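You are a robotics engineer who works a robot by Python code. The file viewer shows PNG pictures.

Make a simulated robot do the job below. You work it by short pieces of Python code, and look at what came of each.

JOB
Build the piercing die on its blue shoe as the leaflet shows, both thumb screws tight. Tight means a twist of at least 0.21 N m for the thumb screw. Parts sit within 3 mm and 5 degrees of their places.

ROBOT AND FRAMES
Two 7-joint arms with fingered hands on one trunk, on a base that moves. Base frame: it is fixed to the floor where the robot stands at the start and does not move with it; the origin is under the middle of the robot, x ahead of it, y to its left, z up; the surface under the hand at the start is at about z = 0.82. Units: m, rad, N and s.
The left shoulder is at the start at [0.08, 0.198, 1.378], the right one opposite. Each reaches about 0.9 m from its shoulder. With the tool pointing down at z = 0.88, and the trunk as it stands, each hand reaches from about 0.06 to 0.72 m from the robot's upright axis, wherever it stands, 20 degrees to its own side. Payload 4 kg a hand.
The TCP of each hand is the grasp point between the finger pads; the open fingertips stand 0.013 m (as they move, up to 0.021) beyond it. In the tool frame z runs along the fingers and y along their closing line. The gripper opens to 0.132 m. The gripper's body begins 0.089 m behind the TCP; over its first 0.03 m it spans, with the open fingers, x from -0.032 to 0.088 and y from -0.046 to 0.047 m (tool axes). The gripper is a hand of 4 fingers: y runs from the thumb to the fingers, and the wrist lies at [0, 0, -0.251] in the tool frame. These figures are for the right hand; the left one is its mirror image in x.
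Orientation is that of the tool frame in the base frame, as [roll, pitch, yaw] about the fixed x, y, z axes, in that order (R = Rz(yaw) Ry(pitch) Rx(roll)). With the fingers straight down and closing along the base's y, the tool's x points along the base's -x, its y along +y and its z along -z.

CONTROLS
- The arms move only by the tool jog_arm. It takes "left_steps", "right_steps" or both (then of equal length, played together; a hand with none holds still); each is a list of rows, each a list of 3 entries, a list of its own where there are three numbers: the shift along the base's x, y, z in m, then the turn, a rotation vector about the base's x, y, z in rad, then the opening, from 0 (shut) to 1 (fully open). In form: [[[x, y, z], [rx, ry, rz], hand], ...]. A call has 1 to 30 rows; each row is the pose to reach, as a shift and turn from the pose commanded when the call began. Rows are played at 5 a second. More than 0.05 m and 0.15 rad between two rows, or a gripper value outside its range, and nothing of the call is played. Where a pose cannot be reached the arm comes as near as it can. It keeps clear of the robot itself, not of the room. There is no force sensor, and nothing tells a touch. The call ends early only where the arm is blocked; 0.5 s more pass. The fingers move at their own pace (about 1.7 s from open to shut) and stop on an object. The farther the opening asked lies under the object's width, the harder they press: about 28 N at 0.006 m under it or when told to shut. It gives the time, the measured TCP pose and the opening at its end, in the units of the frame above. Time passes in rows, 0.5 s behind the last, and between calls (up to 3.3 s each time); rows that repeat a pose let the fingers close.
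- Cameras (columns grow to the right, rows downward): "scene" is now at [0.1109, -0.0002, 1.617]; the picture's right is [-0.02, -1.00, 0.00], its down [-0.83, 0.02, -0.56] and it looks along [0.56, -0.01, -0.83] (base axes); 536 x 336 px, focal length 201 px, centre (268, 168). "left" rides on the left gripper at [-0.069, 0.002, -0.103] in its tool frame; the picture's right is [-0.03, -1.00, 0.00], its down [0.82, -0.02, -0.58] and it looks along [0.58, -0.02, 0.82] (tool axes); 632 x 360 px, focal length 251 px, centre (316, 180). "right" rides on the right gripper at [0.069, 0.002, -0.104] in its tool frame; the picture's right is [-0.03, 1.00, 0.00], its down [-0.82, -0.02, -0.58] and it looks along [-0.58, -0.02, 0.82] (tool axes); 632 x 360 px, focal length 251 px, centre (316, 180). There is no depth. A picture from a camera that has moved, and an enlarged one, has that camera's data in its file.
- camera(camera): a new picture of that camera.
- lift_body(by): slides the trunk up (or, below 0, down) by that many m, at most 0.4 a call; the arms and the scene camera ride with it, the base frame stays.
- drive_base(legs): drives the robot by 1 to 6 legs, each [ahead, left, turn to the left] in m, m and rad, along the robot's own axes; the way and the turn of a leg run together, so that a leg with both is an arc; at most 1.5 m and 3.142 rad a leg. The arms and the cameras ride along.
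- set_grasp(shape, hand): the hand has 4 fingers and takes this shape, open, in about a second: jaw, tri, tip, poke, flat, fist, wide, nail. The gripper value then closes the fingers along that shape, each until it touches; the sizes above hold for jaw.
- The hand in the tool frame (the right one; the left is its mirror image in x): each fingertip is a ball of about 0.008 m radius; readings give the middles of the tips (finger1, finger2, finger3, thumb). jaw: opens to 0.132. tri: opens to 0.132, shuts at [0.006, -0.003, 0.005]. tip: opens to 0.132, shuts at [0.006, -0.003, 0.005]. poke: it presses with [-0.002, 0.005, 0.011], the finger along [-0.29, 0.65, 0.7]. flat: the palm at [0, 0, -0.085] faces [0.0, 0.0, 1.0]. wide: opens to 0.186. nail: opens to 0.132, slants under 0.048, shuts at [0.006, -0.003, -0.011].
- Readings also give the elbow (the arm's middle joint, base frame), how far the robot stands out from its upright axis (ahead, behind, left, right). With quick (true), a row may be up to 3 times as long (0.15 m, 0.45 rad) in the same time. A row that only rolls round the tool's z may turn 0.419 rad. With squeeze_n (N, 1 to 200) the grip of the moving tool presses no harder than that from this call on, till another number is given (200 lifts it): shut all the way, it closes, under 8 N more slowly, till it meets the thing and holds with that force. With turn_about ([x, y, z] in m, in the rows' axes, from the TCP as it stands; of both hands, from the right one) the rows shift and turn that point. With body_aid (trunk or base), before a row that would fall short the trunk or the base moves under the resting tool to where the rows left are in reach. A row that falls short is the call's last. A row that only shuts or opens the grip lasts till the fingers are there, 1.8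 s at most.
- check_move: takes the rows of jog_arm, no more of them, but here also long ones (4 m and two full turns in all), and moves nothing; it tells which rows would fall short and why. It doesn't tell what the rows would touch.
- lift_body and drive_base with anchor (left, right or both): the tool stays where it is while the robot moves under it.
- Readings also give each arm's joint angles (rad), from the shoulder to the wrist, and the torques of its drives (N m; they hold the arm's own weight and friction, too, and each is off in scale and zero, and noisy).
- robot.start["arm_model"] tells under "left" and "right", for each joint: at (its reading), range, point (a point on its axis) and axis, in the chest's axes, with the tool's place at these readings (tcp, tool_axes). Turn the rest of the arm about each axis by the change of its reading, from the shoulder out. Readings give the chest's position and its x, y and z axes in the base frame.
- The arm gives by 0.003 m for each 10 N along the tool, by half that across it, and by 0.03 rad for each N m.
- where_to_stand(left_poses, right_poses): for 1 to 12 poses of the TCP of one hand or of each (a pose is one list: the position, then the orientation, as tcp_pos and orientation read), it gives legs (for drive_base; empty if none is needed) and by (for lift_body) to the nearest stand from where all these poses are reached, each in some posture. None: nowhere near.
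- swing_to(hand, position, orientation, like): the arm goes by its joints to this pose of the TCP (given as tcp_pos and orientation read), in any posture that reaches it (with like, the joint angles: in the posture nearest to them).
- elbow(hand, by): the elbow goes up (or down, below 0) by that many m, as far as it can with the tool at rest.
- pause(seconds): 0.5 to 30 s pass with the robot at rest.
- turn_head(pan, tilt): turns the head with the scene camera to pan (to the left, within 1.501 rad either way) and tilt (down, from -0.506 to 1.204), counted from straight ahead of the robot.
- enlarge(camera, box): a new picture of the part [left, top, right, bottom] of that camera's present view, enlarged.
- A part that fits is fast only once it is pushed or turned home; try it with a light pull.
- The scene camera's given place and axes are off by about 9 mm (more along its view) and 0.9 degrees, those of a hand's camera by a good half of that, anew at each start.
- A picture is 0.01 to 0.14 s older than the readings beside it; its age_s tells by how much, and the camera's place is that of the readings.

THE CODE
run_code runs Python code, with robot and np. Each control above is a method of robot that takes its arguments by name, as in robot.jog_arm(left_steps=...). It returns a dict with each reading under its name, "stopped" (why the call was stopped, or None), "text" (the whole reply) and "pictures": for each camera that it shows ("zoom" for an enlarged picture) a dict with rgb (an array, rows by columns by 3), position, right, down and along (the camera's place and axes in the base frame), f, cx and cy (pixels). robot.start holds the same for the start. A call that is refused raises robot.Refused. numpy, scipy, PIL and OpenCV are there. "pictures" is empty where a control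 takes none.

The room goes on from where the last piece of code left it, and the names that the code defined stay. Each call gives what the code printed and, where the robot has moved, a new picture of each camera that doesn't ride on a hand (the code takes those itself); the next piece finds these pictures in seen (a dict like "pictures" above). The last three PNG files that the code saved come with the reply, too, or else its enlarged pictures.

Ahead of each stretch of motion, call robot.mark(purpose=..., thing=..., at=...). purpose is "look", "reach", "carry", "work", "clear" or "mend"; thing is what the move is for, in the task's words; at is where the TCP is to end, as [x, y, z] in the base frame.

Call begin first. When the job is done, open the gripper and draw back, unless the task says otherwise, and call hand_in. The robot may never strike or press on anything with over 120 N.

Request:
begin()

```text
The code runs in /workdir/runs/start0.
time: 0.0
left_tcp_pos: [0.339, 0.498, 1.0305]
left_orientation: [-3.142, 0.001, -3.141]
left_opening: 0.1316
left_shape: jaw
left_fingertips: [[-0.0177, 0.0746, 0.0046], [0.0179, 0.0741, 0.0049], [0.0179, -0.0735, 0.0046], [-0.018, -0.0746, 0.0051]]
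left_joint angles: [0.86, -0.335, 1.412, 0.983, 1.85, 2.857, 2.559]
left_joint torques: [0.2, 8.99, 11.51, 5.52, 0.03, 0.01, 0.03]
left_elbow: [0.1528, 0.2803, 1.1737]
right_tcp_pos: [0.4471, -0.1055, 1.0308]
right_orientation: [3.141, -0.001, 3.14]
right_opening: 0.1323
right_shape: jaw
right_fingertips: [[0.0178, 0.074, 0.0049], [-0.0171, 0.0736, 0.0045], [-0.0182, -0.0741, 0.0048], [0.0188, -0.0748, 0.0046]]
right_joint angles: [-0.244, -0.449, 1.482, 1.026, 1.847, 2.861, 0.52]
right_joint torques: [-0.9, 8.43, 12.33, 7.22, -0.03, 0.1, -0.33]
right_elbow: [0.1664, -0.1756, 1.1713]
trunk travel left (down, up): [-0.788, 0.052]
robot x, y, heading: [-0.0008, 0.0012, 0.0]
stands out: [0.507, 0.275, 0.582, 0.279]
chest position: [0.0029, 0.0016, 1.3787]
chest axes: [[1.0, 0.0, -0.0015], [0.0, 1.0, -0.0009], [0.0015, 0.0009, 1.0]]
head pan, tilt: [-0.021, 0.974]
at 0 s; pictures: scene
```

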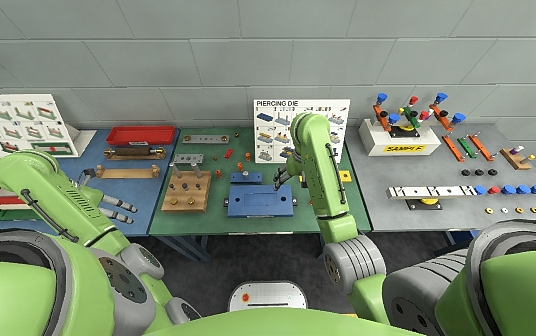

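```python
from PIL import Image
import json
def save(p,name):
    Image.fromarray(np.asarray(p['rgb']).astype(np.uint8)).save(name)
print({k:(v if k not in('pictures',) else list(v.keys())) for k,v in robot.start.items() if k!='text'})
p=robot.start['pictures']['scene']
print({k:v for k,v in p.items() if k!='rgb'})
r=robot.enlarge(camera='scene',box=[245,90,365,170]); save(r['pictures']['zoom'],'a.png'); print(r['text']); print(r['pictures']['zoom']['rgb'].shape)
r=robot.enlarge(camera='scene',box=[155,120,275,220]); save(r['pictures']['zoom'],'b.png')
r=robot.enlarge(camera='scene',box=[210,140,370,240]); save(r['pictures']['zoom'],'c.png')
```

```text
{'stopped': None, 'time': 0.0, 'left_tcp_pos': [0.339, 0.498, 1.0305], 'left_orientation': [-3.142, 0.001, -3.141], 'left_opening': 0.1316, 'left_shape': 'jaw', 'left_fingertips': [[-0.0177, 0.0746, 0.0046], [0.0179, 0.0741, 0.0049], [0.0179, -0.0735, 0.0046], [-0.018, -0.0746, 0.0051]], 'left_joint angles': [0.86, -0.335, 1.412, 0.983, 1.85, 2.857, 2.559], 'left_joint torques': [0.2, 8.99, 11.51, 5.52, 0.03, 0.01, 0.03], 'left_elbow': [0.1528, 0.2803, 1.1737], 'right_tcp_pos': [0.4471, -0.1055, 1.0308], 'right_orientation': [3.141, -0.001, 3.14], 'right_opening': 0.1323, 'right_shape': 'jaw', 'right_fingertips': [[0.0178, 0.074, 0.0049], [-0.0171, 0.0736, 0.0045], [-0.0182, -0.0741, 0.0048], [0.0188, -0.0748, 0.0046]], 'right_joint angles': [-0.244, -0.449, 1.482, 1.026, 1.847, 2.861, 0.52], 'right_joint torques': [-0.9, 8.43, 12.33, 7.22, -0.03, 0.1, -0.33], 'right_elbow': [0.1664, -0.1756, 1.1713], 'trunk travel left (down, up)': [-0.788, 0.052], 'robot x, y, heading': [-0.0008, 0.0012, 0.0], 'stands out': [0.507, 0.275, 0.582, 0.279], 'chest position': [0.0029, 0.0016, 1.3787], 'chest axes': [[1.0, 0.0, -0.0015], [0.0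, 1.0, -0.0009], [0.0015, 0.0009, 1.0]], 'head pan, tilt': [-0.021, 0.974], 'pictures': ['scene', 'right', 'left'], 'arm_model': {'left': {'at': [0.86132, -0.33458, 1.41197, 0.98297, 1.84987, 2.85745, 2.55918], 'range': [[-1.8675, 1.8675], [-1.15192, 2.16421], [-0.45379, 1.65806], [0.03491, 2.56563], [-2.86234, 2.86234], [-2.86234, 2.86234], [-3.00197, 3.00197]], 'point': [[0.0778, 0.1962, 0.1005], [0.0779, 0.1963, 0.0004], [0.0422, 0.1546, -0.1583], [0.1498, 0.2798, -0.2058], [0.2169, 0.358, -0.1915], [0.3361, 0.4969, -0.0937], [0.3362, 0.497, -0.1637]], 'axis': [[-0.0015, -0.0009, 1.0], [0.7587, -0.6515, 0.0006], [0.7587, -0.6515, 0.0006], [0.7587, -0.6515, 0.0006], [-0.5742, -0.6691, -0.4717], [-0.7243, -0.4769, 0.4979], [-0.0024, -0.0011, 1.0]], 'slides': [False, False, False, False, False, False, False], 'tcp': [0.3367, 0.4972, -0.345], 'tool_axes': [[-1.0, -0.0001, -0.0024], [-0.0001, 1.0, 0.0011], [0.0024, 0.0011, -1.0]]}, 'right': {'at': [-0.24504, -0.44803, 1.48213, 1.02695, 1.84638, 2.86042, 0.52081], 'range': [[-1.8675, 1.8675], [-1.15192, 2.16421], [-0.45379, 1.65806], [0.03491, 2.56563], [-2.86234, 2.86234], [-2.86234, 2.86234], [-3.00197, 3.00197]], 'point': [[0.0778, -0.1988, 0.1001], [0.0779, -0.1987, 0.0001], [0.0076, -0.2163, -0.1514], [0.1656, -0.1767, -0.206], [0.2656, -0.1517, -0.1917], [0.443, -0.1074, -0.0937], [0.4431, -0.1073, -0.1637]], 'axis': [[0.0015, 0.0009, -1.0], [0.2426, -0.9701, -0.0005], [0.2426, -0.9701, -0.0005], [0.2426, -0.9701, -0.0005], [0.8551, 0.2136, 0.4723], [0.7523, 0.4313, -0.4981], [0.0022, 0.001, -1.0]], 'slides': [False, False, False, False, False, False, False], 'tcp': [0.4435, -0.1072, -0.345], 'tool_axes': [[-1.0, 0.0, -0.0022], [0.0, 1.0, 0.001], [0.0022, 0.001, -1.0]]}}}
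{'position': array([ 1.109e-01, -2.000e-04,  1.617e+00]), 'right': array([-2.060e-02, -9.998e-01,  9.000e-04]), 'down': array([-0.8277,  0.0165, -0.561 ]), 'along': array([ 0.5608, -0.0123, -0.8278]), 'f': 200.7, 'cx': 268.0, 'cy': 168.0, 'age_s': 0.014}
4.20 times; it has an f, cx and cy of its own
(336, 536, 3)
at 0 s; pictures: a.png, b.png, c.png
```

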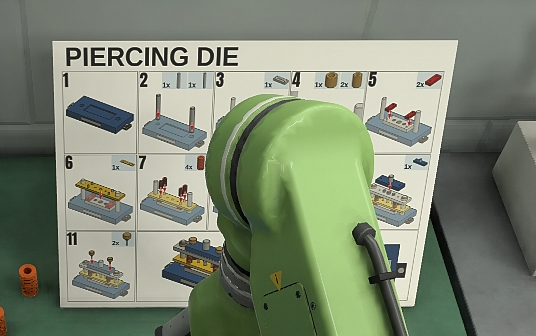

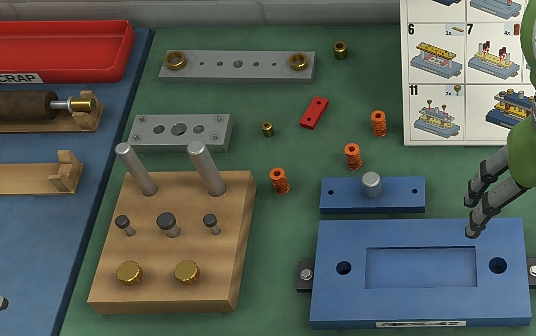

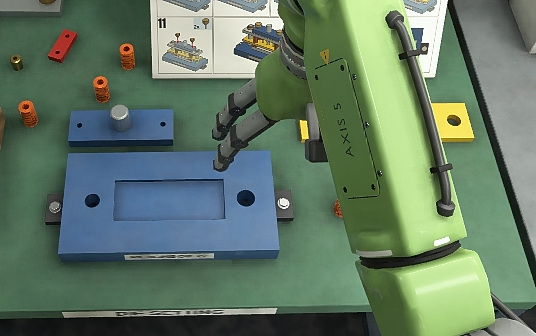

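```python
r=robot.camera(camera='right'); p=r['pictures']['right']; save(p,'a.png'); print({k:v for k,v in p.items() if k!='rgb'})
r=robot.camera(camera='left'); p=r['pictures']['left']; save(p,'b.png'); print({k:v for k,v in p.items() if k!='rgb'})
print(r['text'])
```

```text
{'position': array([ 0.3768, -0.1034,  1.1354]), 'right': array([ 0.024 ,  0.9997, -0.0023]), 'down': array([ 0.8166, -0.0183,  0.5769]), 'along': array([ 0.5766, -0.0157, -0.8168]), 'f': 251.4, 'cx': 316.0, 'cy': 180.0, 'age_s': 0.026}
{'position': array([0.4093, 0.5005, 1.1346]), 'right': array([ 0.0244, -0.9997,  0.0012]), 'down': array([-0.8169, -0.0192,  0.5765]), 'along': array([-0.5763, -0.015 , -0.817 ]), 'f': 251.4, 'cx': 316.0, 'cy': 180.0, 'age_s': 0.029}
taken
at 0 s; pictures: a.png, b.png
```

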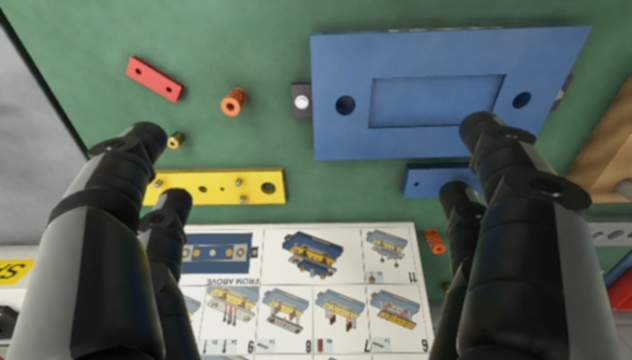

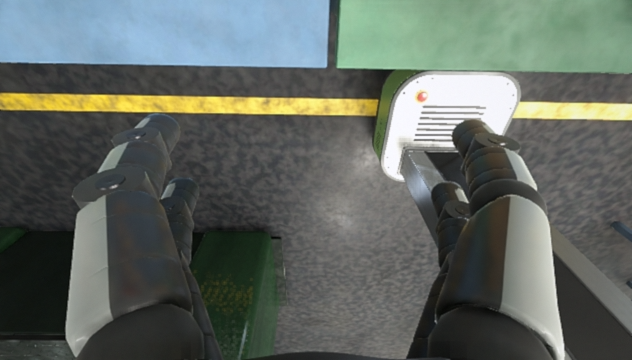

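```python
def zoom(cam,box,name,rot=False,scale=2):
    r=robot.enlarge(camera=cam,box=box); p=r['pictures']['zoom']
    im=Image.fromarray(np.asarray(p['rgb']).astype(np.uint8))
    if rot: im=im.rotate(180)
    if scale!=1: im=im.resize((int(im.width*scale),int(im.height*scale)),Image.LANCZOS)
    im.save(name); return p
p=zoom('right',[170,215,430,360],'a.png',True)
p=zoom('scene',[252,96,308,131],'b.png')
p=zoom('scene',[252,128,308,165],'c.png')
```

```text
at 0 s; pictures: a.png, b.png, c.png
```

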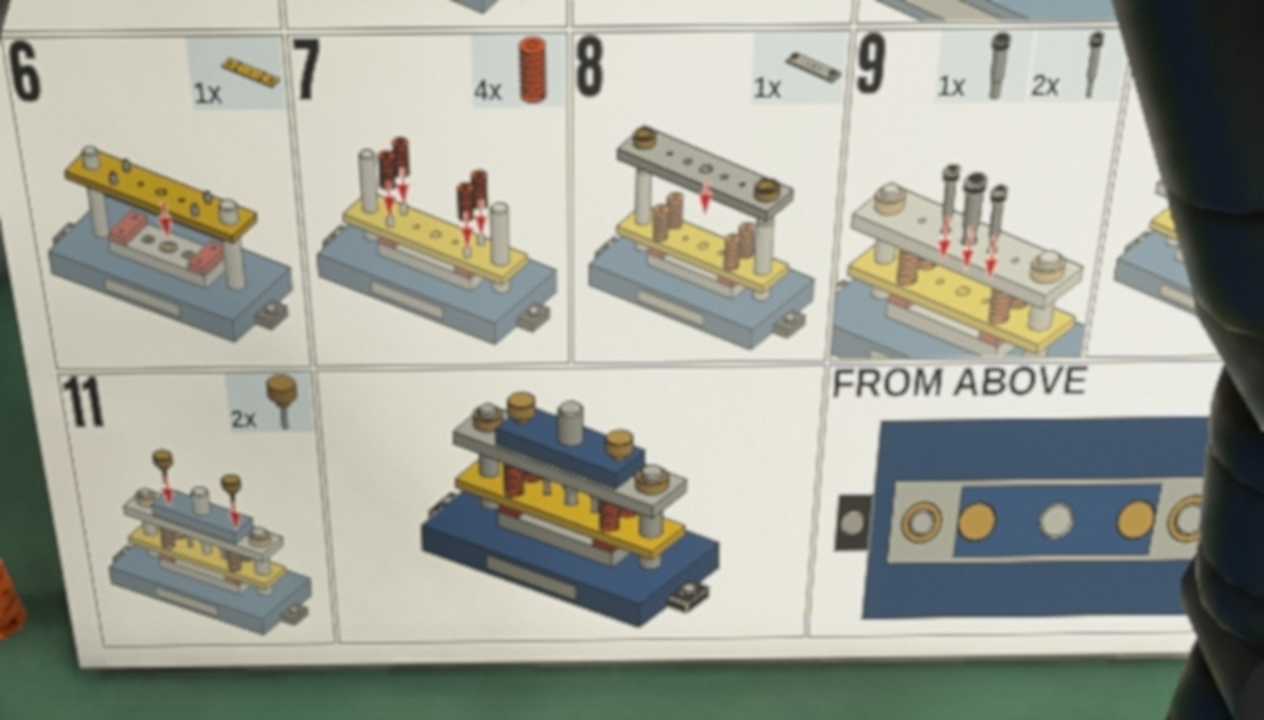

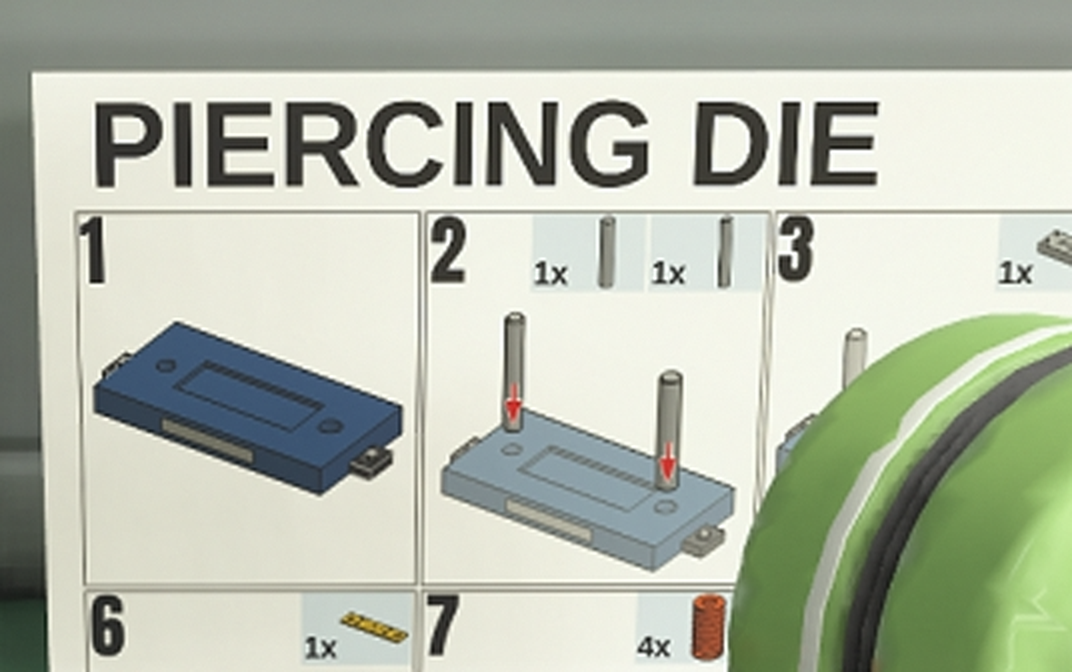

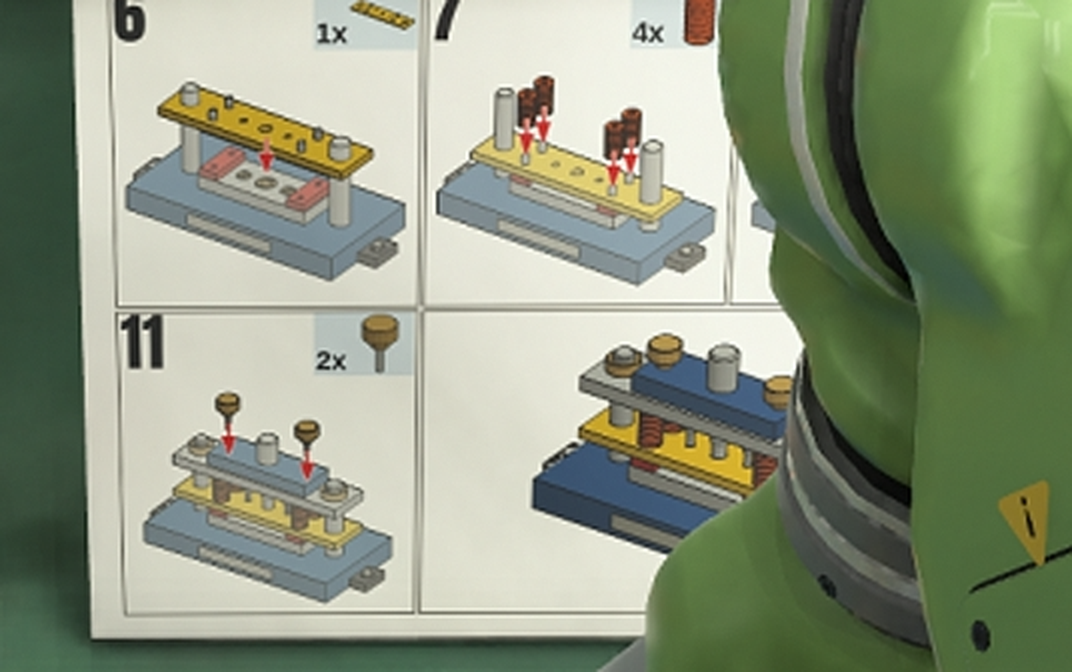

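```python
import cv2
from scipy.spatial.transform import Rotation as Rot
np.set_printoptions(precision=4,suppress=True,linewidth=150)
def ray(p,u,v):
    d=np.array(p['along'])+np.array(p['right'])*(u-p['cx'])/p['f']+np.array(p['down'])*(v-p['cy'])/p['f']
    return np.array(p['position']),d/np.linalg.norm(d)
def onz(p,u,v,z):
    o,d=ray(p,u,v); return o+d*(z-o[2])/d[2]
def proj(p,X):
    X=np.asarray(X,float)-np.array(p['position'])
    w=X@np.array(p['along'])
    return np.stack([p['cx']+p['f']*(X@np.array(p['right']))/w,p['cy']+p['f']*(X@np.array(p['down']))/w],-1)
def tri(rs):
    A=np.zeros((3,3));b=np.zeros(3)
    for o,d in rs:
        M=np.eye(3)-np.outer(d,d);A+=M;b+=M@o
    X=np.linalg.solve(A,b)
    return X,[np.linalg.norm(np.cross(X-o,d)) for o,d in rs]
Z={}
Z['stand']=zoom('scene',[160,157,222,215],'a.png')
Z['parts']=zoom('scene',[172,128,258,182],'b.png')
Z['shoe']=zoom('scene',[218,168,302,222],'c.png')
for k in Z: print(k,{a:b for a,b in Z[k].items() if a!='rgb'},Z[k]['rgb'].shape)
```

```text
stand {'position': array([ 0.1109, -0.0002,  1.617 ]), 'right': array([-0.0206, -0.9998,  0.0009]), 'down': array([-0.8277,  0.0165, -0.561 ]), 'along': array([ 0.5608, -0.0123, -0.8278]), 'f': 1162.7, 'cx': 714.1, 'cy': 63.7, 'age_s': 0.014} (336, 536, 3)
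parts {'position': array([ 0.1109, -0.0002,  1.617 ]), 'right': array([-0.0206, -0.9998,  0.0009]), 'down': array([-0.8277,  0.0165, -0.561 ]), 'along': array([ 0.5608, -0.0123, -0.8278]), 'f': 1248.8, 'cx': 597.8, 'cy': 248.9, 'age_s': 0.014} (336, 536, 3)
shoe {'position': array([ 0.1109, -0.0002,  1.617 ]), 'right': array([-0.0206, -0.9998,  0.0009]), 'down': array([-0.8277,  0.0165, -0.561 ]), 'along': array([ 0.5608, -0.0123, -0.8278]), 'f': 1248.8, 'cx': 317.8, 'cy': 0.0, 'age_s': 0.014} (336, 536, 3)
at 0 s; pictures: a.png, b.png, c.png
```

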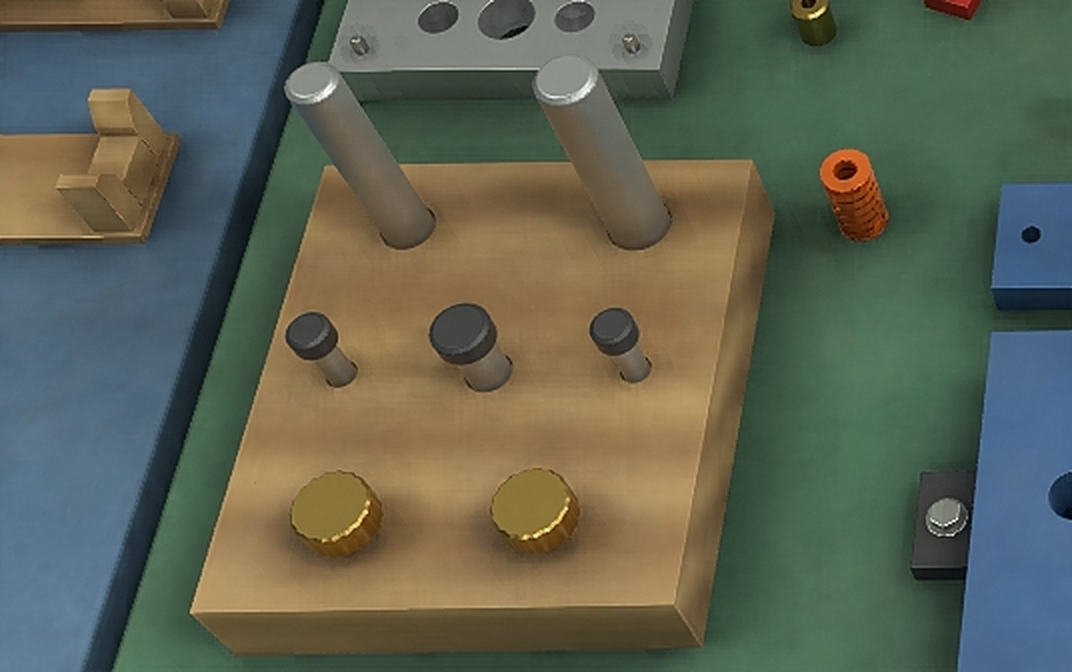

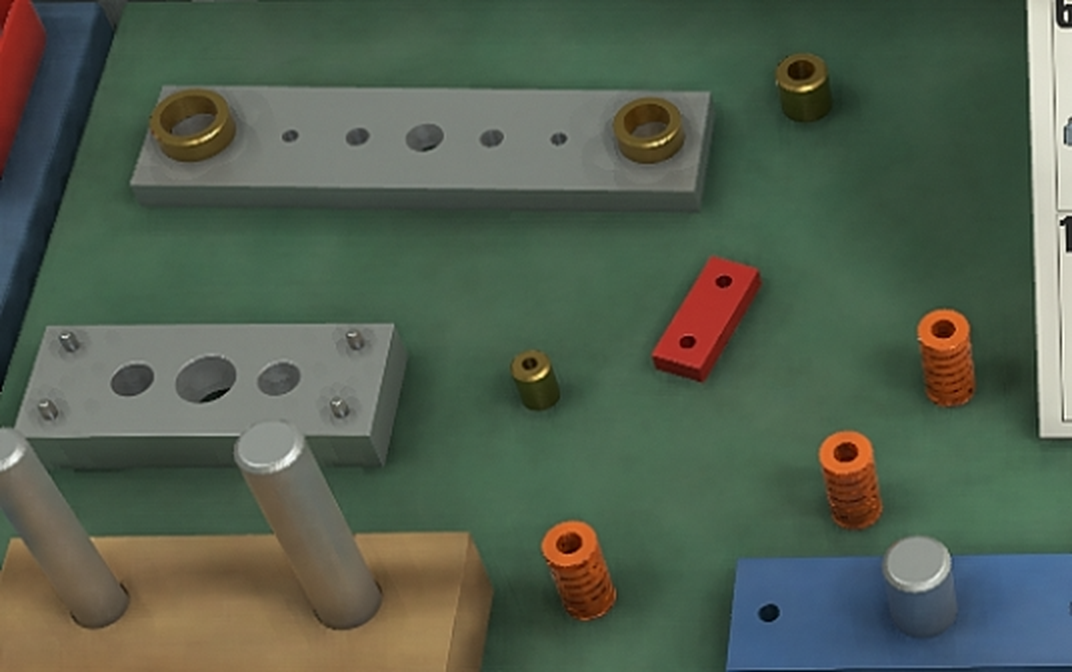

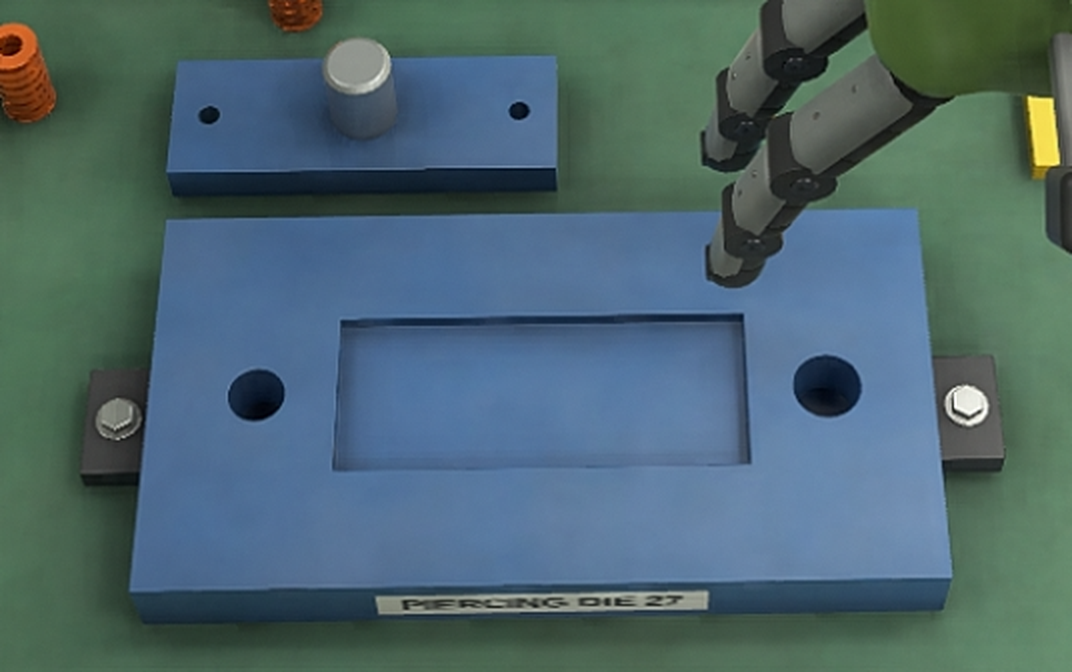

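```python
def q(k,u,v,z): return onz(Z[k],u/2,v/2,z)
for n,(k,u,v,z) in dict(shoe_fl_b=('shoe',142,624,.82),shoe_fr_b=('shoe',944,610,.82),shoe_fl=('shoe',130,592,.85),shoe_fr=('shoe',951,577,.85),shoe_bl=('shoe',166,220,.85),shoe_br=('shoe',918,209,.85),
  hl=('shoe',256,394,.85),hr=('shoe',827,385,.85),p1=('shoe',341,320,.85),p2=('shoe',744,313,.85),p3=('shoe',750,463,.85),p4=('shoe',333,470,.85),
  st_fl_b=('stand',235,655,.82),st_fr_b=('stand',703,647,.82),st_fl=('stand',191,612,.86),st_fr=('stand',675,603,.86),pl1=('stand',408,226,.86),pl2=('stand',639,222,.86),pl1t=('stand',313,82,.95),pl2t=('stand',566,79,.95)).items():
    print(n,q(k,u,v,z))
Z['r_shoe']=zoom('right',[280,15,600,175],'a.png',False)
Z['r_parts']=zoom('right',[90,40,330,215],'b.png',False)
Z['l5']=zoom('scene',[300,96,356,131],'c.png')
```

```text
shoe_fl_b [0.4057 0.1557 0.82  ]
shoe_fr_b [ 0.4051 -0.109   0.82  ]
shoe_fl [0.4052 0.1546 0.85  ]
shoe_fr [ 0.4049 -0.1082  0.85  ]
shoe_bl [0.5408 0.1547 0.85  ]
shoe_br [ 0.5399 -0.1089  0.85  ]
hl [0.4736 0.1189 0.85  ]
hr [ 0.473  -0.0727  0.85  ]
p1 [0.5006 0.0916 0.85  ]
p2 [ 0.5005 -0.046   0.85  ]
p3 [ 0.4455 -0.0455  0.85  ]
p4 [0.4458 0.0918 0.85  ]
st_fl_b [0.4308 0.4206 0.82  ]
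st_fr_b [0.4305 0.2532 0.82  ]
st_fl [0.4307 0.4187 0.86  ]
st_fr [0.4306 0.2526 0.86  ]
pl1 [0.586  0.3792 0.86  ]
pl2 [0.5861 0.2913 0.86  ]
pl1t [0.5898 0.3808 0.95  ]
pl2t [0.5894 0.2923 0.95  ]
at 0 s; pictures: a.png, b.png, c.png
```

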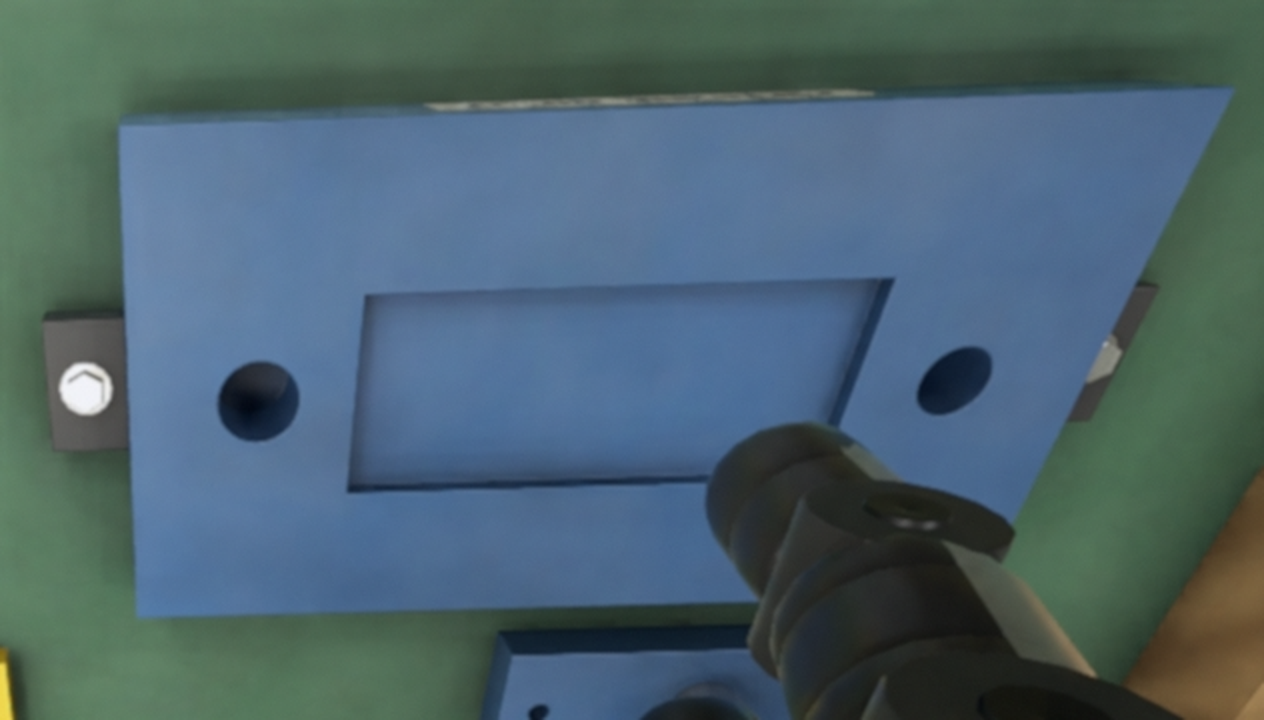

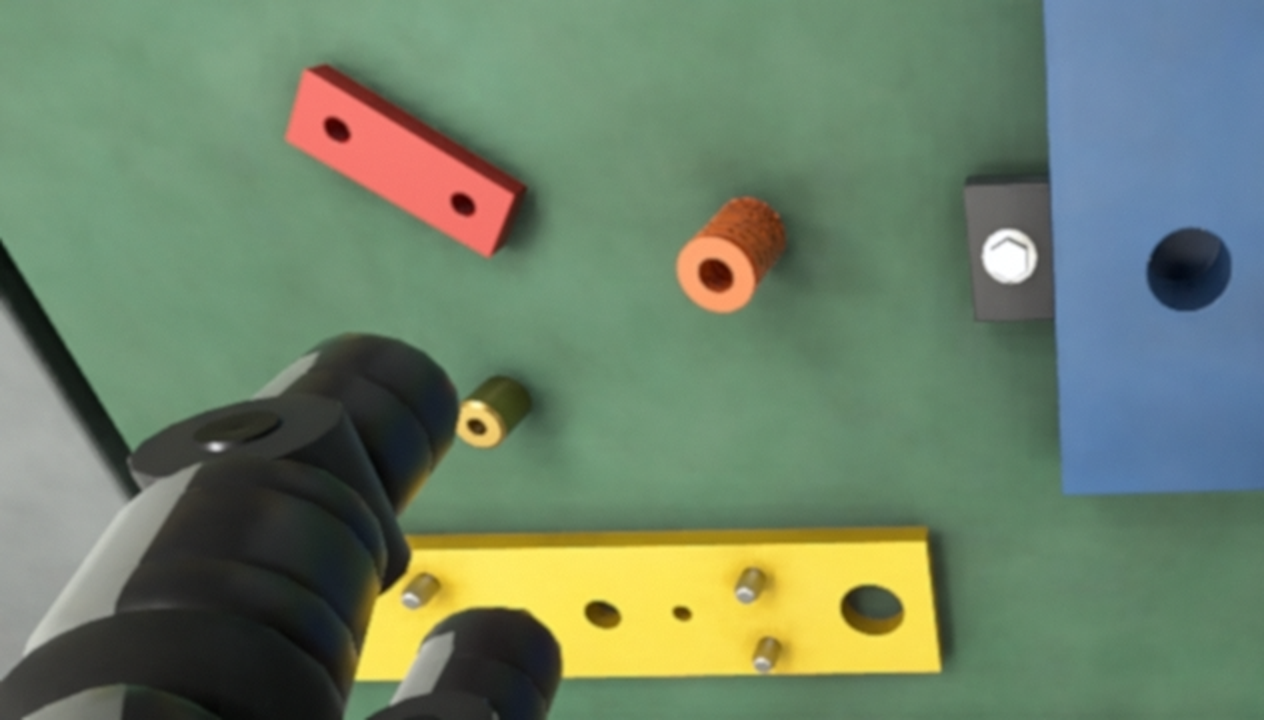

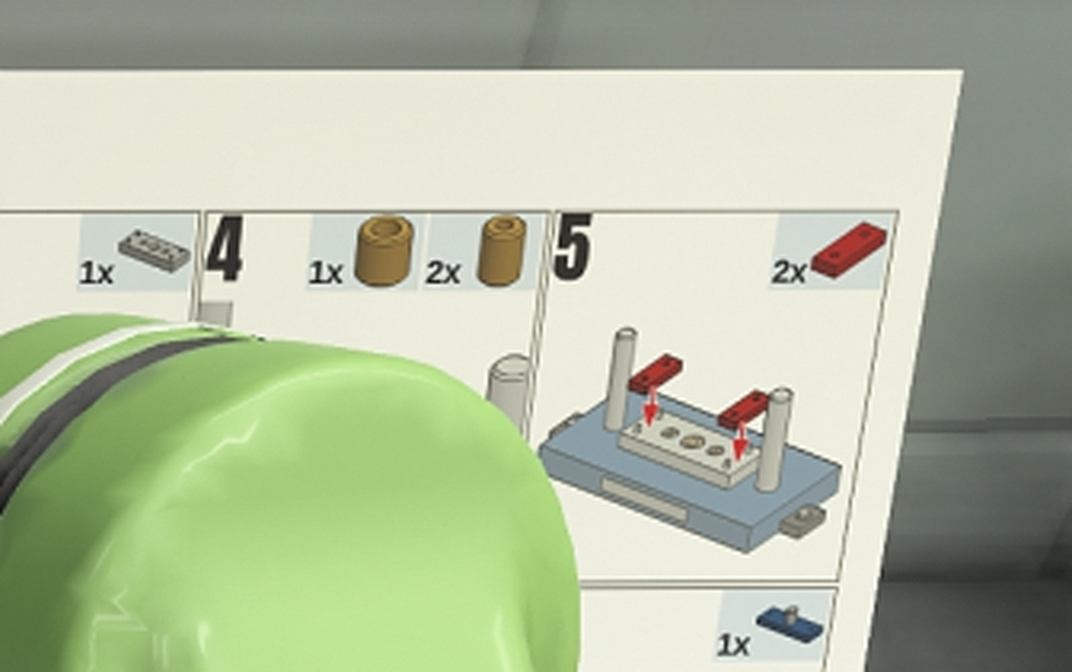

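```python
pairs=dict(fr=((951,577),(119,126)),fl=((130,592),(1234,88)),br=((918,209),(137,617)),hl=((256,394),(955,380)),hr=((827,385),(258,401)),p2=((744,313),(347,492)),p3=((750,463),(365,295)),p4=((333,470),(895,278)))
for n,(a,b) in pairs.items():
    X,e=tri([ray(Z['shoe'],a[0]/2,a[1]/2),ray(Z['r_shoe'],b[0]/2,b[1]/2)])
    print(n,X,np.round(e,4),q('shoe',*a,.85),q('r_shoe',*b,.85))
for n,(k,u,v,z) in dict(rail_r_h1=('r_parts',337,129,.828),rail_r_h2=('r_parts',462,204,.828),spr=('r_parts',716,274,.855),but=('r_parts',478,425,.84),yh=('r_parts',871,609,.828),yc=('r_parts',602,614,.828),
   rail_l1=('parts',723,281,.828),rail_l2=('parts',687,342,.828),s1=('parts',943,329,.855),s2=('parts',846,452,.855),s3=('parts',569,542,.855),b_big=('parts',801,70,.84),b_s=('parts',530,364,.84),
   die_c=('parts',205,378,.84),hold_c=('parts',424,137,.835),hold_l=('parts',191,118,.845),hold_r=('parts',648,123,.845),top_l=('shoe',209,115,.835),top_r=('shoe',519,110,.835)).items():
    print(n,q(k,u,v,z))
print(robot.start['text'])
```

```text
fr [ 0.4039 -0.1092  0.8513] [0.0013 0.0013] [ 0.4049 -0.1082  0.85  ] [ 0.4035 -0.1105  0.85  ]
fl [0.4009 0.1524 0.8614] [0. 0.] [0.4052 0.1546 0.85  ] [0.4019 0.163  0.85  ]
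br [ 0.5403 -0.1091  0.8547] [0.0027 0.0027] [ 0.5399 -0.1089  0.85  ] [ 0.5461 -0.1098  0.85  ]
hl [0.4684 0.1171 0.8618] [0.0003 0.0003] [0.4736 0.1189 0.85  ] [0.4727 0.1268 0.85  ]
hr [ 0.4745 -0.0727  0.8476] [0.0004 0.0004] [ 0.473  -0.0727  0.85  ] [ 0.4741 -0.0727  0.85  ]
p2 [ 0.4997 -0.0455  0.8544] [0.0013 0.0013] [ 0.5005 -0.046   0.85  ] [ 0.5031 -0.0442  0.85  ]
p3 [ 0.4447 -0.0453  0.8521] [0.0002 0.0002] [ 0.4455 -0.0455  0.85  ] [ 0.4454 -0.0447  0.85  ]
p4 [0.4416 0.0906 0.8604] [0.0004 0.0004] [0.4458 0.0918 0.85  ] [0.4444 0.0982 0.85  ]
rail_r_h1 [ 0.4365 -0.3097  0.828 ]
rail_r_h2 [ 0.4576 -0.2822  0.828 ]
spr [ 0.4708 -0.2033  0.855 ]
but [ 0.5225 -0.295   0.84  ]
yh [ 0.6072 -0.1831  0.828 ]
yc [ 0.6073 -0.284   0.828 ]
rail_l1 [0.7554 0.1774 0.828 ]
rail_l2 [0.7244 0.1891 0.828 ]
s1 [0.7078 0.0844 0.855 ]
s2 [0.6504 0.1185 0.855 ]
s3 [0.6122 0.217  0.855 ]
b_big [0.8603 0.1514 0.84  ]
b_s [0.7055 0.2464 0.84  ]
die_c [0.7012 0.3716 0.84  ]
hold_c [0.8298 0.3078 0.835 ]
hold_l [0.8331 0.4023 0.845 ]
hold_r [0.8266 0.212  0.845 ]
top_l [0.5929 0.1456 0.835 ]
top_r [0.5927 0.032  0.835 ]
time: 0.0
left_tcp_pos: [0.339, 0.498, 1.0305]
left_orientation: [-3.142, 0.001, -3.141]
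left_opening: 0.1316
left_shape: jaw
left_fingertips: [[-0.0177, 0.0746, 0.0046], [0.0179, 0.0741, 0.0049], [0.0179, -0.0735, 0.0046], [-0.018, -0.0746, 0.0051]]
left_joint angles: [0.86, -0.335, 1.412, 0.983, 1.85, 2.857, 2.559]
left_joint torques: [0.2, 8.99, 11.51, 5.52, 0.03, 0.01, 0.03]
left_elbow: [0.1528, 0.2803, 1.1737]
right_tcp_pos: [0.4471, -0.1055, 1.0308]
right_orientation: [3.141, -0.001, 3.14]
right_opening: 0.1323
right_shape: jaw
right_fingertips: [[0.0178, 0.074, 0.0049], [-0.0171, 0.0736, 0.0045], [-0.0182, -0.0741, 0.0048], [0.0188, -0.0748, 0.0046]]
right_joint angles: [-0.244, -0.449, 1.482, 1.026, 1.847, 2.861, 0.52]
right_joint torques: [-0.9, 8.43, 12.33, 7.22, -0.03, 0.1, -0.33]
right_elbow: [0.1664, -0.1756, 1.1713]
trunk travel left (down, up): [-0.788, 0.052]
robot x, y, heading: [-0.0008, 0.0012, 0.0]
stands out: [0.507, 0.275, 0.582, 0.279]
chest position: [0.0029, 0.0016, 1.3787]
chest axes: [[1.0, 0.0, -0.0015], [0.0, 1.0, -0.0009], [0.0015, 0.0009, 1.0]]
head pan, tilt: [-0.021, 0.974]
at 0 s; pictures: none, as the robot has not moved
```

```python
Z['under']=zoom('scene',[130,200,400,330],'a.png')
Z['lunder']=zoom('left',[250,0,632,230],'b.png')
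D=[np.pi,0,np.pi]
def ori(yaw): return [np.pi,0,yaw]
for name,L,R in [('far',[[0.86,0.15,0.835]+ori(0),[0.83,0.31,0.83]+ori(np.pi/2),[0.474,0.119,0.87]+ori(0),[0.474,-0.073,0.87]+ori(0),[0.474,0.02,1.05]+ori(0),[0.586,0.38,1.05]+ori(0)],[[0.607,-0.284,0.83]+ori(np.pi/2),[0.447,-0.296,0.83]+ori(np.pi),[0.474,0.02,1.0]+ori(np.pi)]),]:
    r=robot.where_to_stand(left_poses=L,right_poses=R); print(r['text'])
```

```text
legs: None
by: None
at 0 s; pictures: scene, a.png, b.png
```

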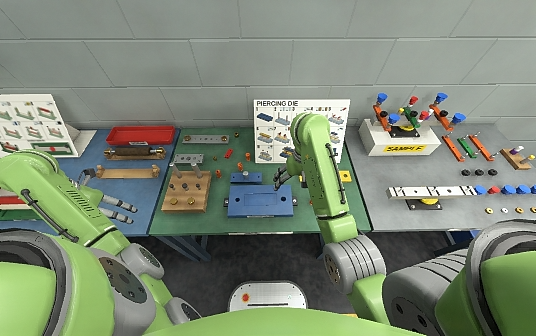

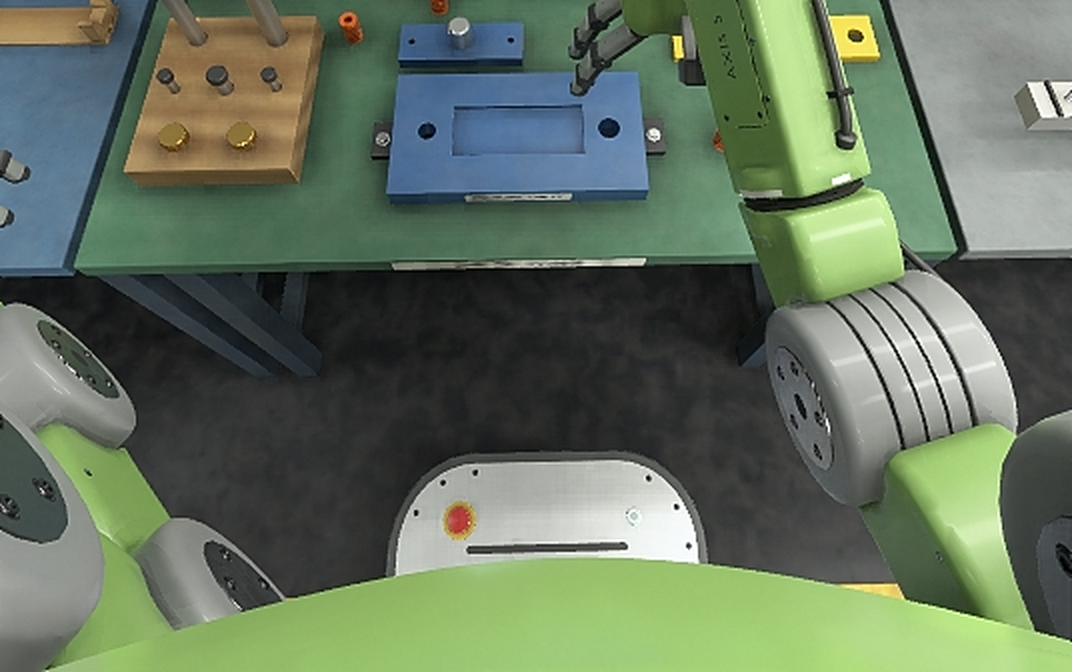

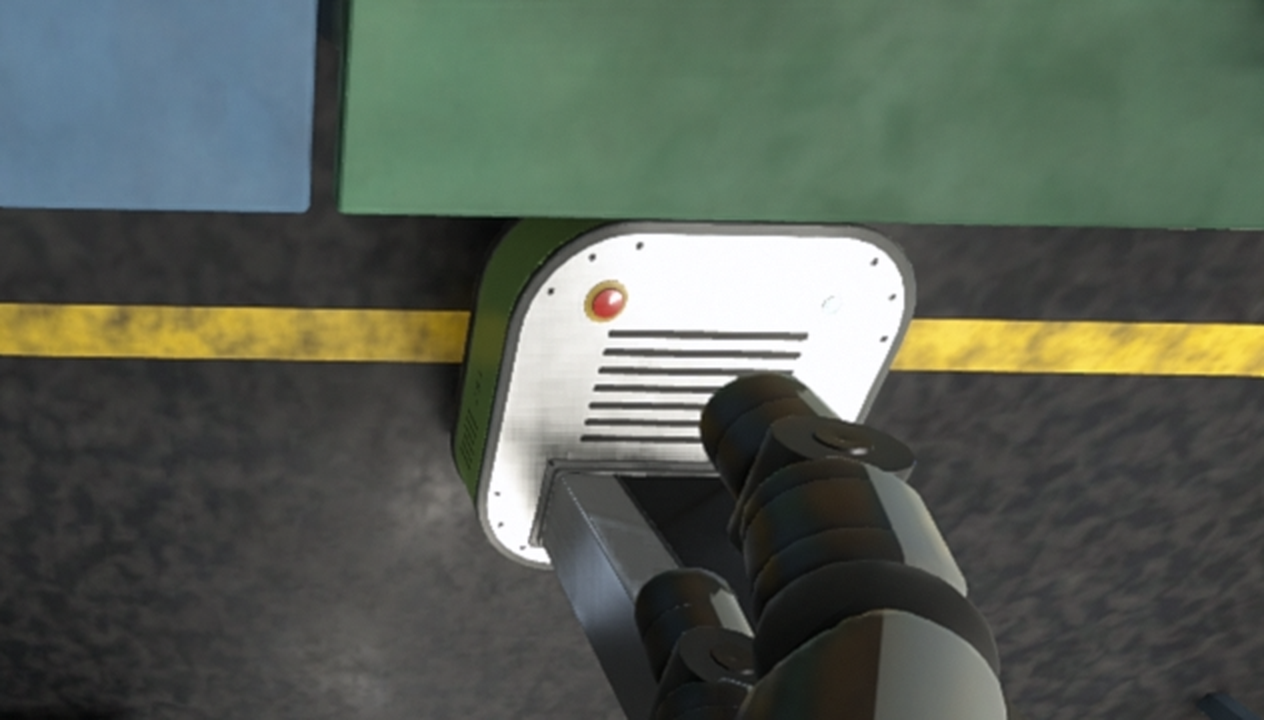

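```python
from scipy.optimize import least_squares
AM=robot.start['arm_model']
def fk(h,qs,allp=False):
    m=AM[h]; R=np.eye(3); t=np.zeros(3); pts=[]
    for i in range(7):
        a=np.array(m['axis'][i]);a/=np.linalg.norm(a); p=np.array(m['point'][i])
        pts.append(R@p+t)
        Ri=Rot.from_rotvec(a*(qs[i]-m['at'][i])).as_matrix()
        t=R@(p-Ri@p)+t; R=R@Ri
    P=R@np.array(m['tcp'])+t; RT=R@np.array(m['tool_axes']).T
    return (P,RT,np.array(pts)) if allp else (P,RT)
def Rdown(yaw): return Rot.from_euler('xyz',[np.pi,0,yaw]).as_matrix()
def ik(h,P,Rt,chest,q0=None):
    m=AM[h]; lo,hi=np.array(m['range']).T
    q0=np.clip(np.array(m['at'] if q0 is None else q0),lo+1e-3,hi-1e-3)
    def f(x):
        p,r=fk(h,x); return np.r_[p+chest-P,0.3*Rot.from_matrix(r@Rt.T).as_rotvec(),1e-3*(x-q0)]
    s=least_squares(f,q0,bounds=(lo,hi)); return s.x,np.linalg.norm(s.fun[:6])
for h in ['left','right']:
  for cz in [1.43,1.378,1.3,1.22]:
    print(h,cz)
    for z in [0.83,0.9,1.0,1.08]:
        ok=[]
        for d in np.arange(0.1,0.7,0.05):
            s=1 if h=='left' else -1
            x,e=ik(h,np.array([0.078+d,s*0.197,z]),Rdown(np.pi if h=='right' else 0),np.array([0,0,cz]),[0,-0.3,1.2,1.0,1.85,2.6,0])
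            if e<0.002: ok.append(round(d,2))
        print('  ',z,ok[:1],ok[-1:],len(ok))
  break
```

```text
left 1.43
   0.83 [np.float64(0.1)] [np.float64(0.5)] 9
   0.9 [np.float64(0.1)] [np.float64(0.55)] 10
   1.0 [np.float64(0.1)] [np.float64(0.6)] 11
   1.08 [np.float64(0.25)] [np.float64(0.6)] 8
left 1.378
   0.83 [np.float64(0.1)] [np.float64(0.55)] 10
   0.9 [np.float64(0.1)] [np.float64(0.6)] 11
   1.0 [np.float64(0.1)] [np.float64(0.6)] 11
   1.08 [np.float64(0.45)] [np.float64(0.6)] 4
left 1.3
   0.83 [np.float64(0.1)] [np.float64(0.6)] 11
   0.9 [np.float64(0.1)] [np.float64(0.6)] 11
   1.0 [np.float64(0.45)] [np.float64(0.6)] 4
   1.08 [np.float64(0.5)] [np.float64(0.6)] 3
left 1.22
   0.83 [np.float64(0.1)] [np.float64(0.6)] 11
   0.9 [np.float64(0.4)] [np.float64(0.6)] 5
   1.0 [np.float64(0.5)] [np.float64(0.6)] 3
   1.08 [np.float64(0.55)] [np.float64(0.6)] 2
at 0 s; pictures: none, as the robot has not moved
```

```python
S=robot.start
def Rof(o): return Rot.from_euler('xyz',o).as_matrix()
P0=np.array(S['left_tcp_pos'])
for d in [0.22,0.25]:
  for tgt,dy in [([0.474,0.119,0.97],-np.pi),([0.474,0.119,0.87],-np.pi),([0.474,0.02,1.02],-np.pi),([0.474,0.02,0.98],-np.pi/2),([0.474,0.02,0.98],-1.5*np.pi),([0.474,-0.073,0.97],-np.pi),([0.86,0.151,0.83],-np.pi),([0.83,0.308,0.83],-np.pi/2)]:
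    T=np.array(tgt)-[d,0,0]
    mid=np.array([0.35,0.3,1.0])
    rows=[[list(mid-P0),[0,0,dy/2],0.5],[list(T-P0),[0,0,dy],0.5]]
    r=robot.check_move(left_steps=rows); print(d,tgt,round(dy,2),r['text'].replace('\n',' | '))
```

```text
0.22 [0.474, 0.119, 0.97] -3.14 left hand would fall short: row 1, 2 (row 1: the arm would meet the robot's body; short by 0.09 m and 0.716 rad; another posture of the arm reaches the last pose; with body_aid the robot looks for a place from which the rows are in reach) | left fingertips at the last pose, as now bent (base frame): [[0.236, 0.045, 0.967], [0.272, 0.045, 0.967], [0.272, 0.193, 0.967], [0.236, 0.193, 0.967]]
0.22 [0.474, 0.119, 0.87] -3.14 left hand would fall short: row 1, 2 (row 1: the arm would meet the robot's body; short by 0.09 m and 0.716 rad; another posture of the arm reaches the last pose; with body_aid the robot looks for a place from which the rows are in reach) | left fingertips at the last pose, as now bent (base frame): [[0.236, 0.045, 0.867], [0.272, 0.045, 0.867], [0.272, 0.193, 0.867], [0.236, 0.193, 0.867]]
0.22 [0.474, 0.02, 1.02] -3.14 left hand would fall short: row 1, 2 (row 1: the arm would meet the robot's body; short by 0.09 m and 0.716 rad; another posture of the arm reaches the last pose; with body_aid the robot looks for a place from which the rows are in reach) | left fingertips at the last pose, as now bent (base frame): [[0.236, -0.054, 1.017], [0.272, -0.054, 1.017], [0.272, 0.094, 1.017], [0.236, 0.094, 1.017]]
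0.22 [0.474, 0.02, 0.98] -1.57 left hand would fall short: row 1, 2 (row 1: the arm would meet the robot's body; short by 0.079 m and 0.314 rad; another posture of the arm reaches the last pose; with body_aid the robot looks for a place from which the rows are in reach) | left fingertips at the last pose, as now bent (base frame): [[0.328, 0.002, 0.977], [0.328, 0.038, 0.977], [0.18, 0.038, 0.977], [0.18, 0.002, 0.977]]
0.22 [0.474, 0.02, 0.98] -4.71 left hand would fall short: row 1, 2 (row 1: the arm would meet the robot's body; short by 0.06 m and 0.716 rad; another posture of the arm reaches the last pose; with body_aid the robot looks for a place from which the rows are in reach) | left fingertips at the last pose, as now bent (base frame): [[0.18, 0.038, 0.977], [0.18, 0.002, 0.977], [0.328, 0.002, 0.977], [0.328, 0.038, 0.977]]
0.22 [0.474, -0.073, 0.97] -3.14 left hand would fall short: row 1, 2 (row 1: the arm would meet the robot's body; short by 0.09 m and 0.716 rad; another posture of the arm reaches the last pose; with body_aid the robot looks for a place from which the rows are in reach) | left fingertips at the last pose, as now bent (base frame): [[0.236, -0.147, 0.967], [0.272, -0.147, 0.967], [0.272, 0.001, 0.967], [0.236, 0.001, 0.967]]
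0.22 [0.86, 0.151, 0.83] -3.14 left hand would fall short: row 1 (row 1: the arm would meet the robot's body; short by 0.09 m and 0.716 rad; another posture of the arm reaches the last pose; with body_aid the robot looks for a place from which the rows are in reach) | left fingertips at the last pose, as now bent (base frame): [[0.622, 0.077, 0.827], [0.658, 0.077, 0.827], [0.658, 0.225, 0.827], [0.622, 0.225, 0.827]]
0.22 [0.83, 0.308, 0.83] -1.57 left hand would fall short: row 1 (row 1: the arm would meet the robot's body; short by 0.079 m and 0.314 rad; another posture of the arm reaches the last pose; with body_aid the robot looks for a place from which the rows are in reach) | left fingertips at the last pose, as now bent (base frame): [[0.684, 0.29, 0.827], [0.684, 0.326, 0.827], [0.536, 0.326, 0.827], [0.536, 0.29, 0.827]]
0.25 [0.474, 0.119, 0.97] -3.14 left hand would fall short: row 1, 2 (row 1: the arm would meet the robot's body; short by 0.09 m and 0.716 rad; another posture of the arm reaches the last pose; with body_aid the robot looks for a place from which the rows are in reach) | left fingertips at the last pose, as now bent (base frame): [[0.206, 0.045, 0.967], [0.242, 0.045, 0.967], [0.242, 0.193, 0.967], [0.206, 0.193, 0.967]]
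0.25 [0.474, 0.119, 0.87] -3.14 left hand would fall short: row 1, 2 (row 1: the arm would meet the robot's body; short by 0.09 m and 0.716 rad; another posture of the arm reaches the last pose; with body_aid the robot looks for a place from which the rows are in reach) | left fingertips at the last pose, as now bent (base frame): [[0.206, 0.045, 0.867], [0.242, 0.045, 0.867], [0.242, 0.193, 0.867], [0.206, 0.193, 0.867]]
0.25 [0.474, 0.02, 1.02] -3.14 left hand would fall short: row 1, 2 (row 1: the arm would meet the robot's body; short by 0.09 m and 0.716 rad; another posture of the arm reaches the last pose; with body_aid the robot looks for a place from which the rows are in reach) | left fingertips at the last pose, as now bent (base frame): [[0.206, -0.054, 1.017], [0.242, -0.054, 1.017], [0.242, 0.094, 1.017], [0.206, 0.094, 1.017]]
0.25 [0.474, 0.02, 0.98] -1.57 left hand would fall short: row 1, 2 (row 1: the arm would meet the robot's body; short by 0.079 m and 0.314 rad; another posture of the arm reaches the last pose; with body_aid the robot looks for a place from which the rows are in reach) | left fingertips at the last pose, as now bent (base frame): [[0.298, 0.002, 0.977], [0.298, 0.038, 0.977], [0.15, 0.038, 0.977], [0.15, 0.002, 0.977]]
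0.25 [0.474, 0.02, 0.98] -4.71 left hand would fall short: row 1, 2 (row 1: the arm would meet the robot's body; short by 0.06 m and 0.716 rad; another posture of the arm reaches the last pose; with body_aid the robot looks for a place from which the rows are in reach) | left fingertips at the last pose, as now bent (base frame): [[0.15, 0.038, 0.977], [0.15, 0.002, 0.977], [0.298, 0.002, 0.977], [0.298, 0.038, 0.977]]
0.25 [0.474, -0.073, 0.97] -3.14 left hand would fall short: row 1, 2 (row 1: the arm would meet the robot's body; short by 0.09 m and 0.716 rad; another posture of the arm reaches the last pose; with body_aid the robot looks for a place from which the rows are in reach) | left fingertips at the last pose, as now bent (base frame): [[0.206, -0.147, 0.967], [0.242, -0.147, 0.967], [0.242, 0.001, 0.967], [0.206, 0.001, 0.967]]
0.25 [0.86, 0.151, 0.83] -3.14 left hand would fall short: row 1 (row 1: the arm would meet the robot's body; short by 0.09 m and 0.716 rad; another posture of the arm reaches the last pose; with body_aid the robot looks for a place from which the rows are in reach) | left fingertips at the last pose, as now bent (base frame): [[0.592, 0.077, 0.827], [0.628, 0.077, 0.827], [0.628, 0.225, 0.827], [0.592, 0.225, 0.827]]
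0.25 [0.83, 0.308, 0.83] -1.57 left hand would fall short: row 1 (row 1: the arm would meet the robot's body; short by 0.079 m and 0.314 rad; another posture of the arm reaches the last pose; with body_aid the robot looks for a place from which the rows are in reach) | left fingertips at the last pose, as now bent (base frame): [[0.654, 0.29, 0.827], [0.654, 0.326, 0.827], [0.506, 0.326, 0.827], [0.506, 0.29, 0.827]]
at 0 s; pictures: scene
```

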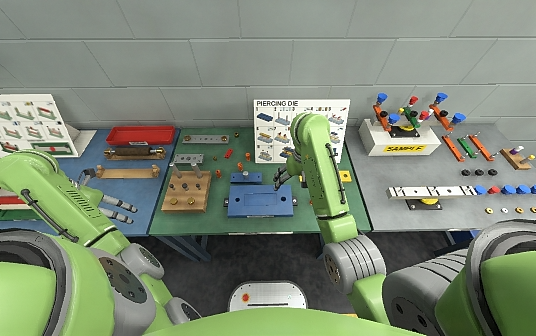

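```python
import time
t0=time.time()
for z in [1.0,0.84]:
  print('z',z)
  for x in [0.45,0.40,0.35,0.30,0.25]:
    line=''
    for y in [0.38,0.3,0.2,0.12,0.02,-0.07]:
        a=np.array([0.5,0.42,1.0]);b=np.array([0.52,y,z]);T=np.array([x,y,z])
        rows=[[list(a-P0),[0,0,-np.pi/2],0.5],[list(b-P0),[0,0,-np.pi],0.5],[list(T-P0),[0,0,-np.pi],0.5]]
        t=robot.check_move(left_steps=rows)['text']
        if 'fall short' in t.split('\n')[0] and 'would fall' in t:
            import re
            m=re.search(r'row (\d): (.*?); short by ([\d.]+) m',t); line+=' %s:%s:%s'%(m.group(1),m.group(2)[-8:],m.group(3))
        else: line+='       ok       '
    print(x,line)
print(t,time.time()-t0)
```

```text
z 1.0
0.45        ok              ok              ok              ok              ok        2:ther arm:0.006
0.4        ok              ok              ok              ok              ok        2:ther arm:0.006
0.35  3:t's body:0.007 3:t's body:0.046       ok              ok              ok        2:ther arm:0.006
0.3  3:t's body:0.059 3:t's body:0.097       ok              ok              ok        2:ther arm:0.006
0.25  3:t's body:0.109 3:t's body:0.15       ok              ok              ok        2:ther arm:0.006
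z 0.84
0.45        ok              ok              ok              ok              ok        2:ther arm:0.043
0.4        ok              ok              ok              ok              ok        2:ther arm:0.043
0.35        ok        3:t's body:0.03       ok              ok              ok        2:ther arm:0.043
0.3  3:t's body:0.044 3:t's body:0.076       ok              ok              ok        2:ther arm:0.043
0.25  3:t's body:0.1 3:t's body:0.133       ok              ok              ok        2:ther arm:0.043
left hand would fall short: row 2, 3 (row 2: the arm would meet the other arm; short by 0.043 m and 0.122 rad; another posture of the arm reaches the last pose; with body_aid the robot looks for a place from which the rows are in reach)
left fingertips at the last pose, as now bent (base frame): [[0.232, -0.144, 0.837], [0.268, -0.144, 0.837], [0.268, 0.004, 0.837], [0.232, 0.004, 0.837]] 32.596020460128784
at 0 s; pictures: scene
```

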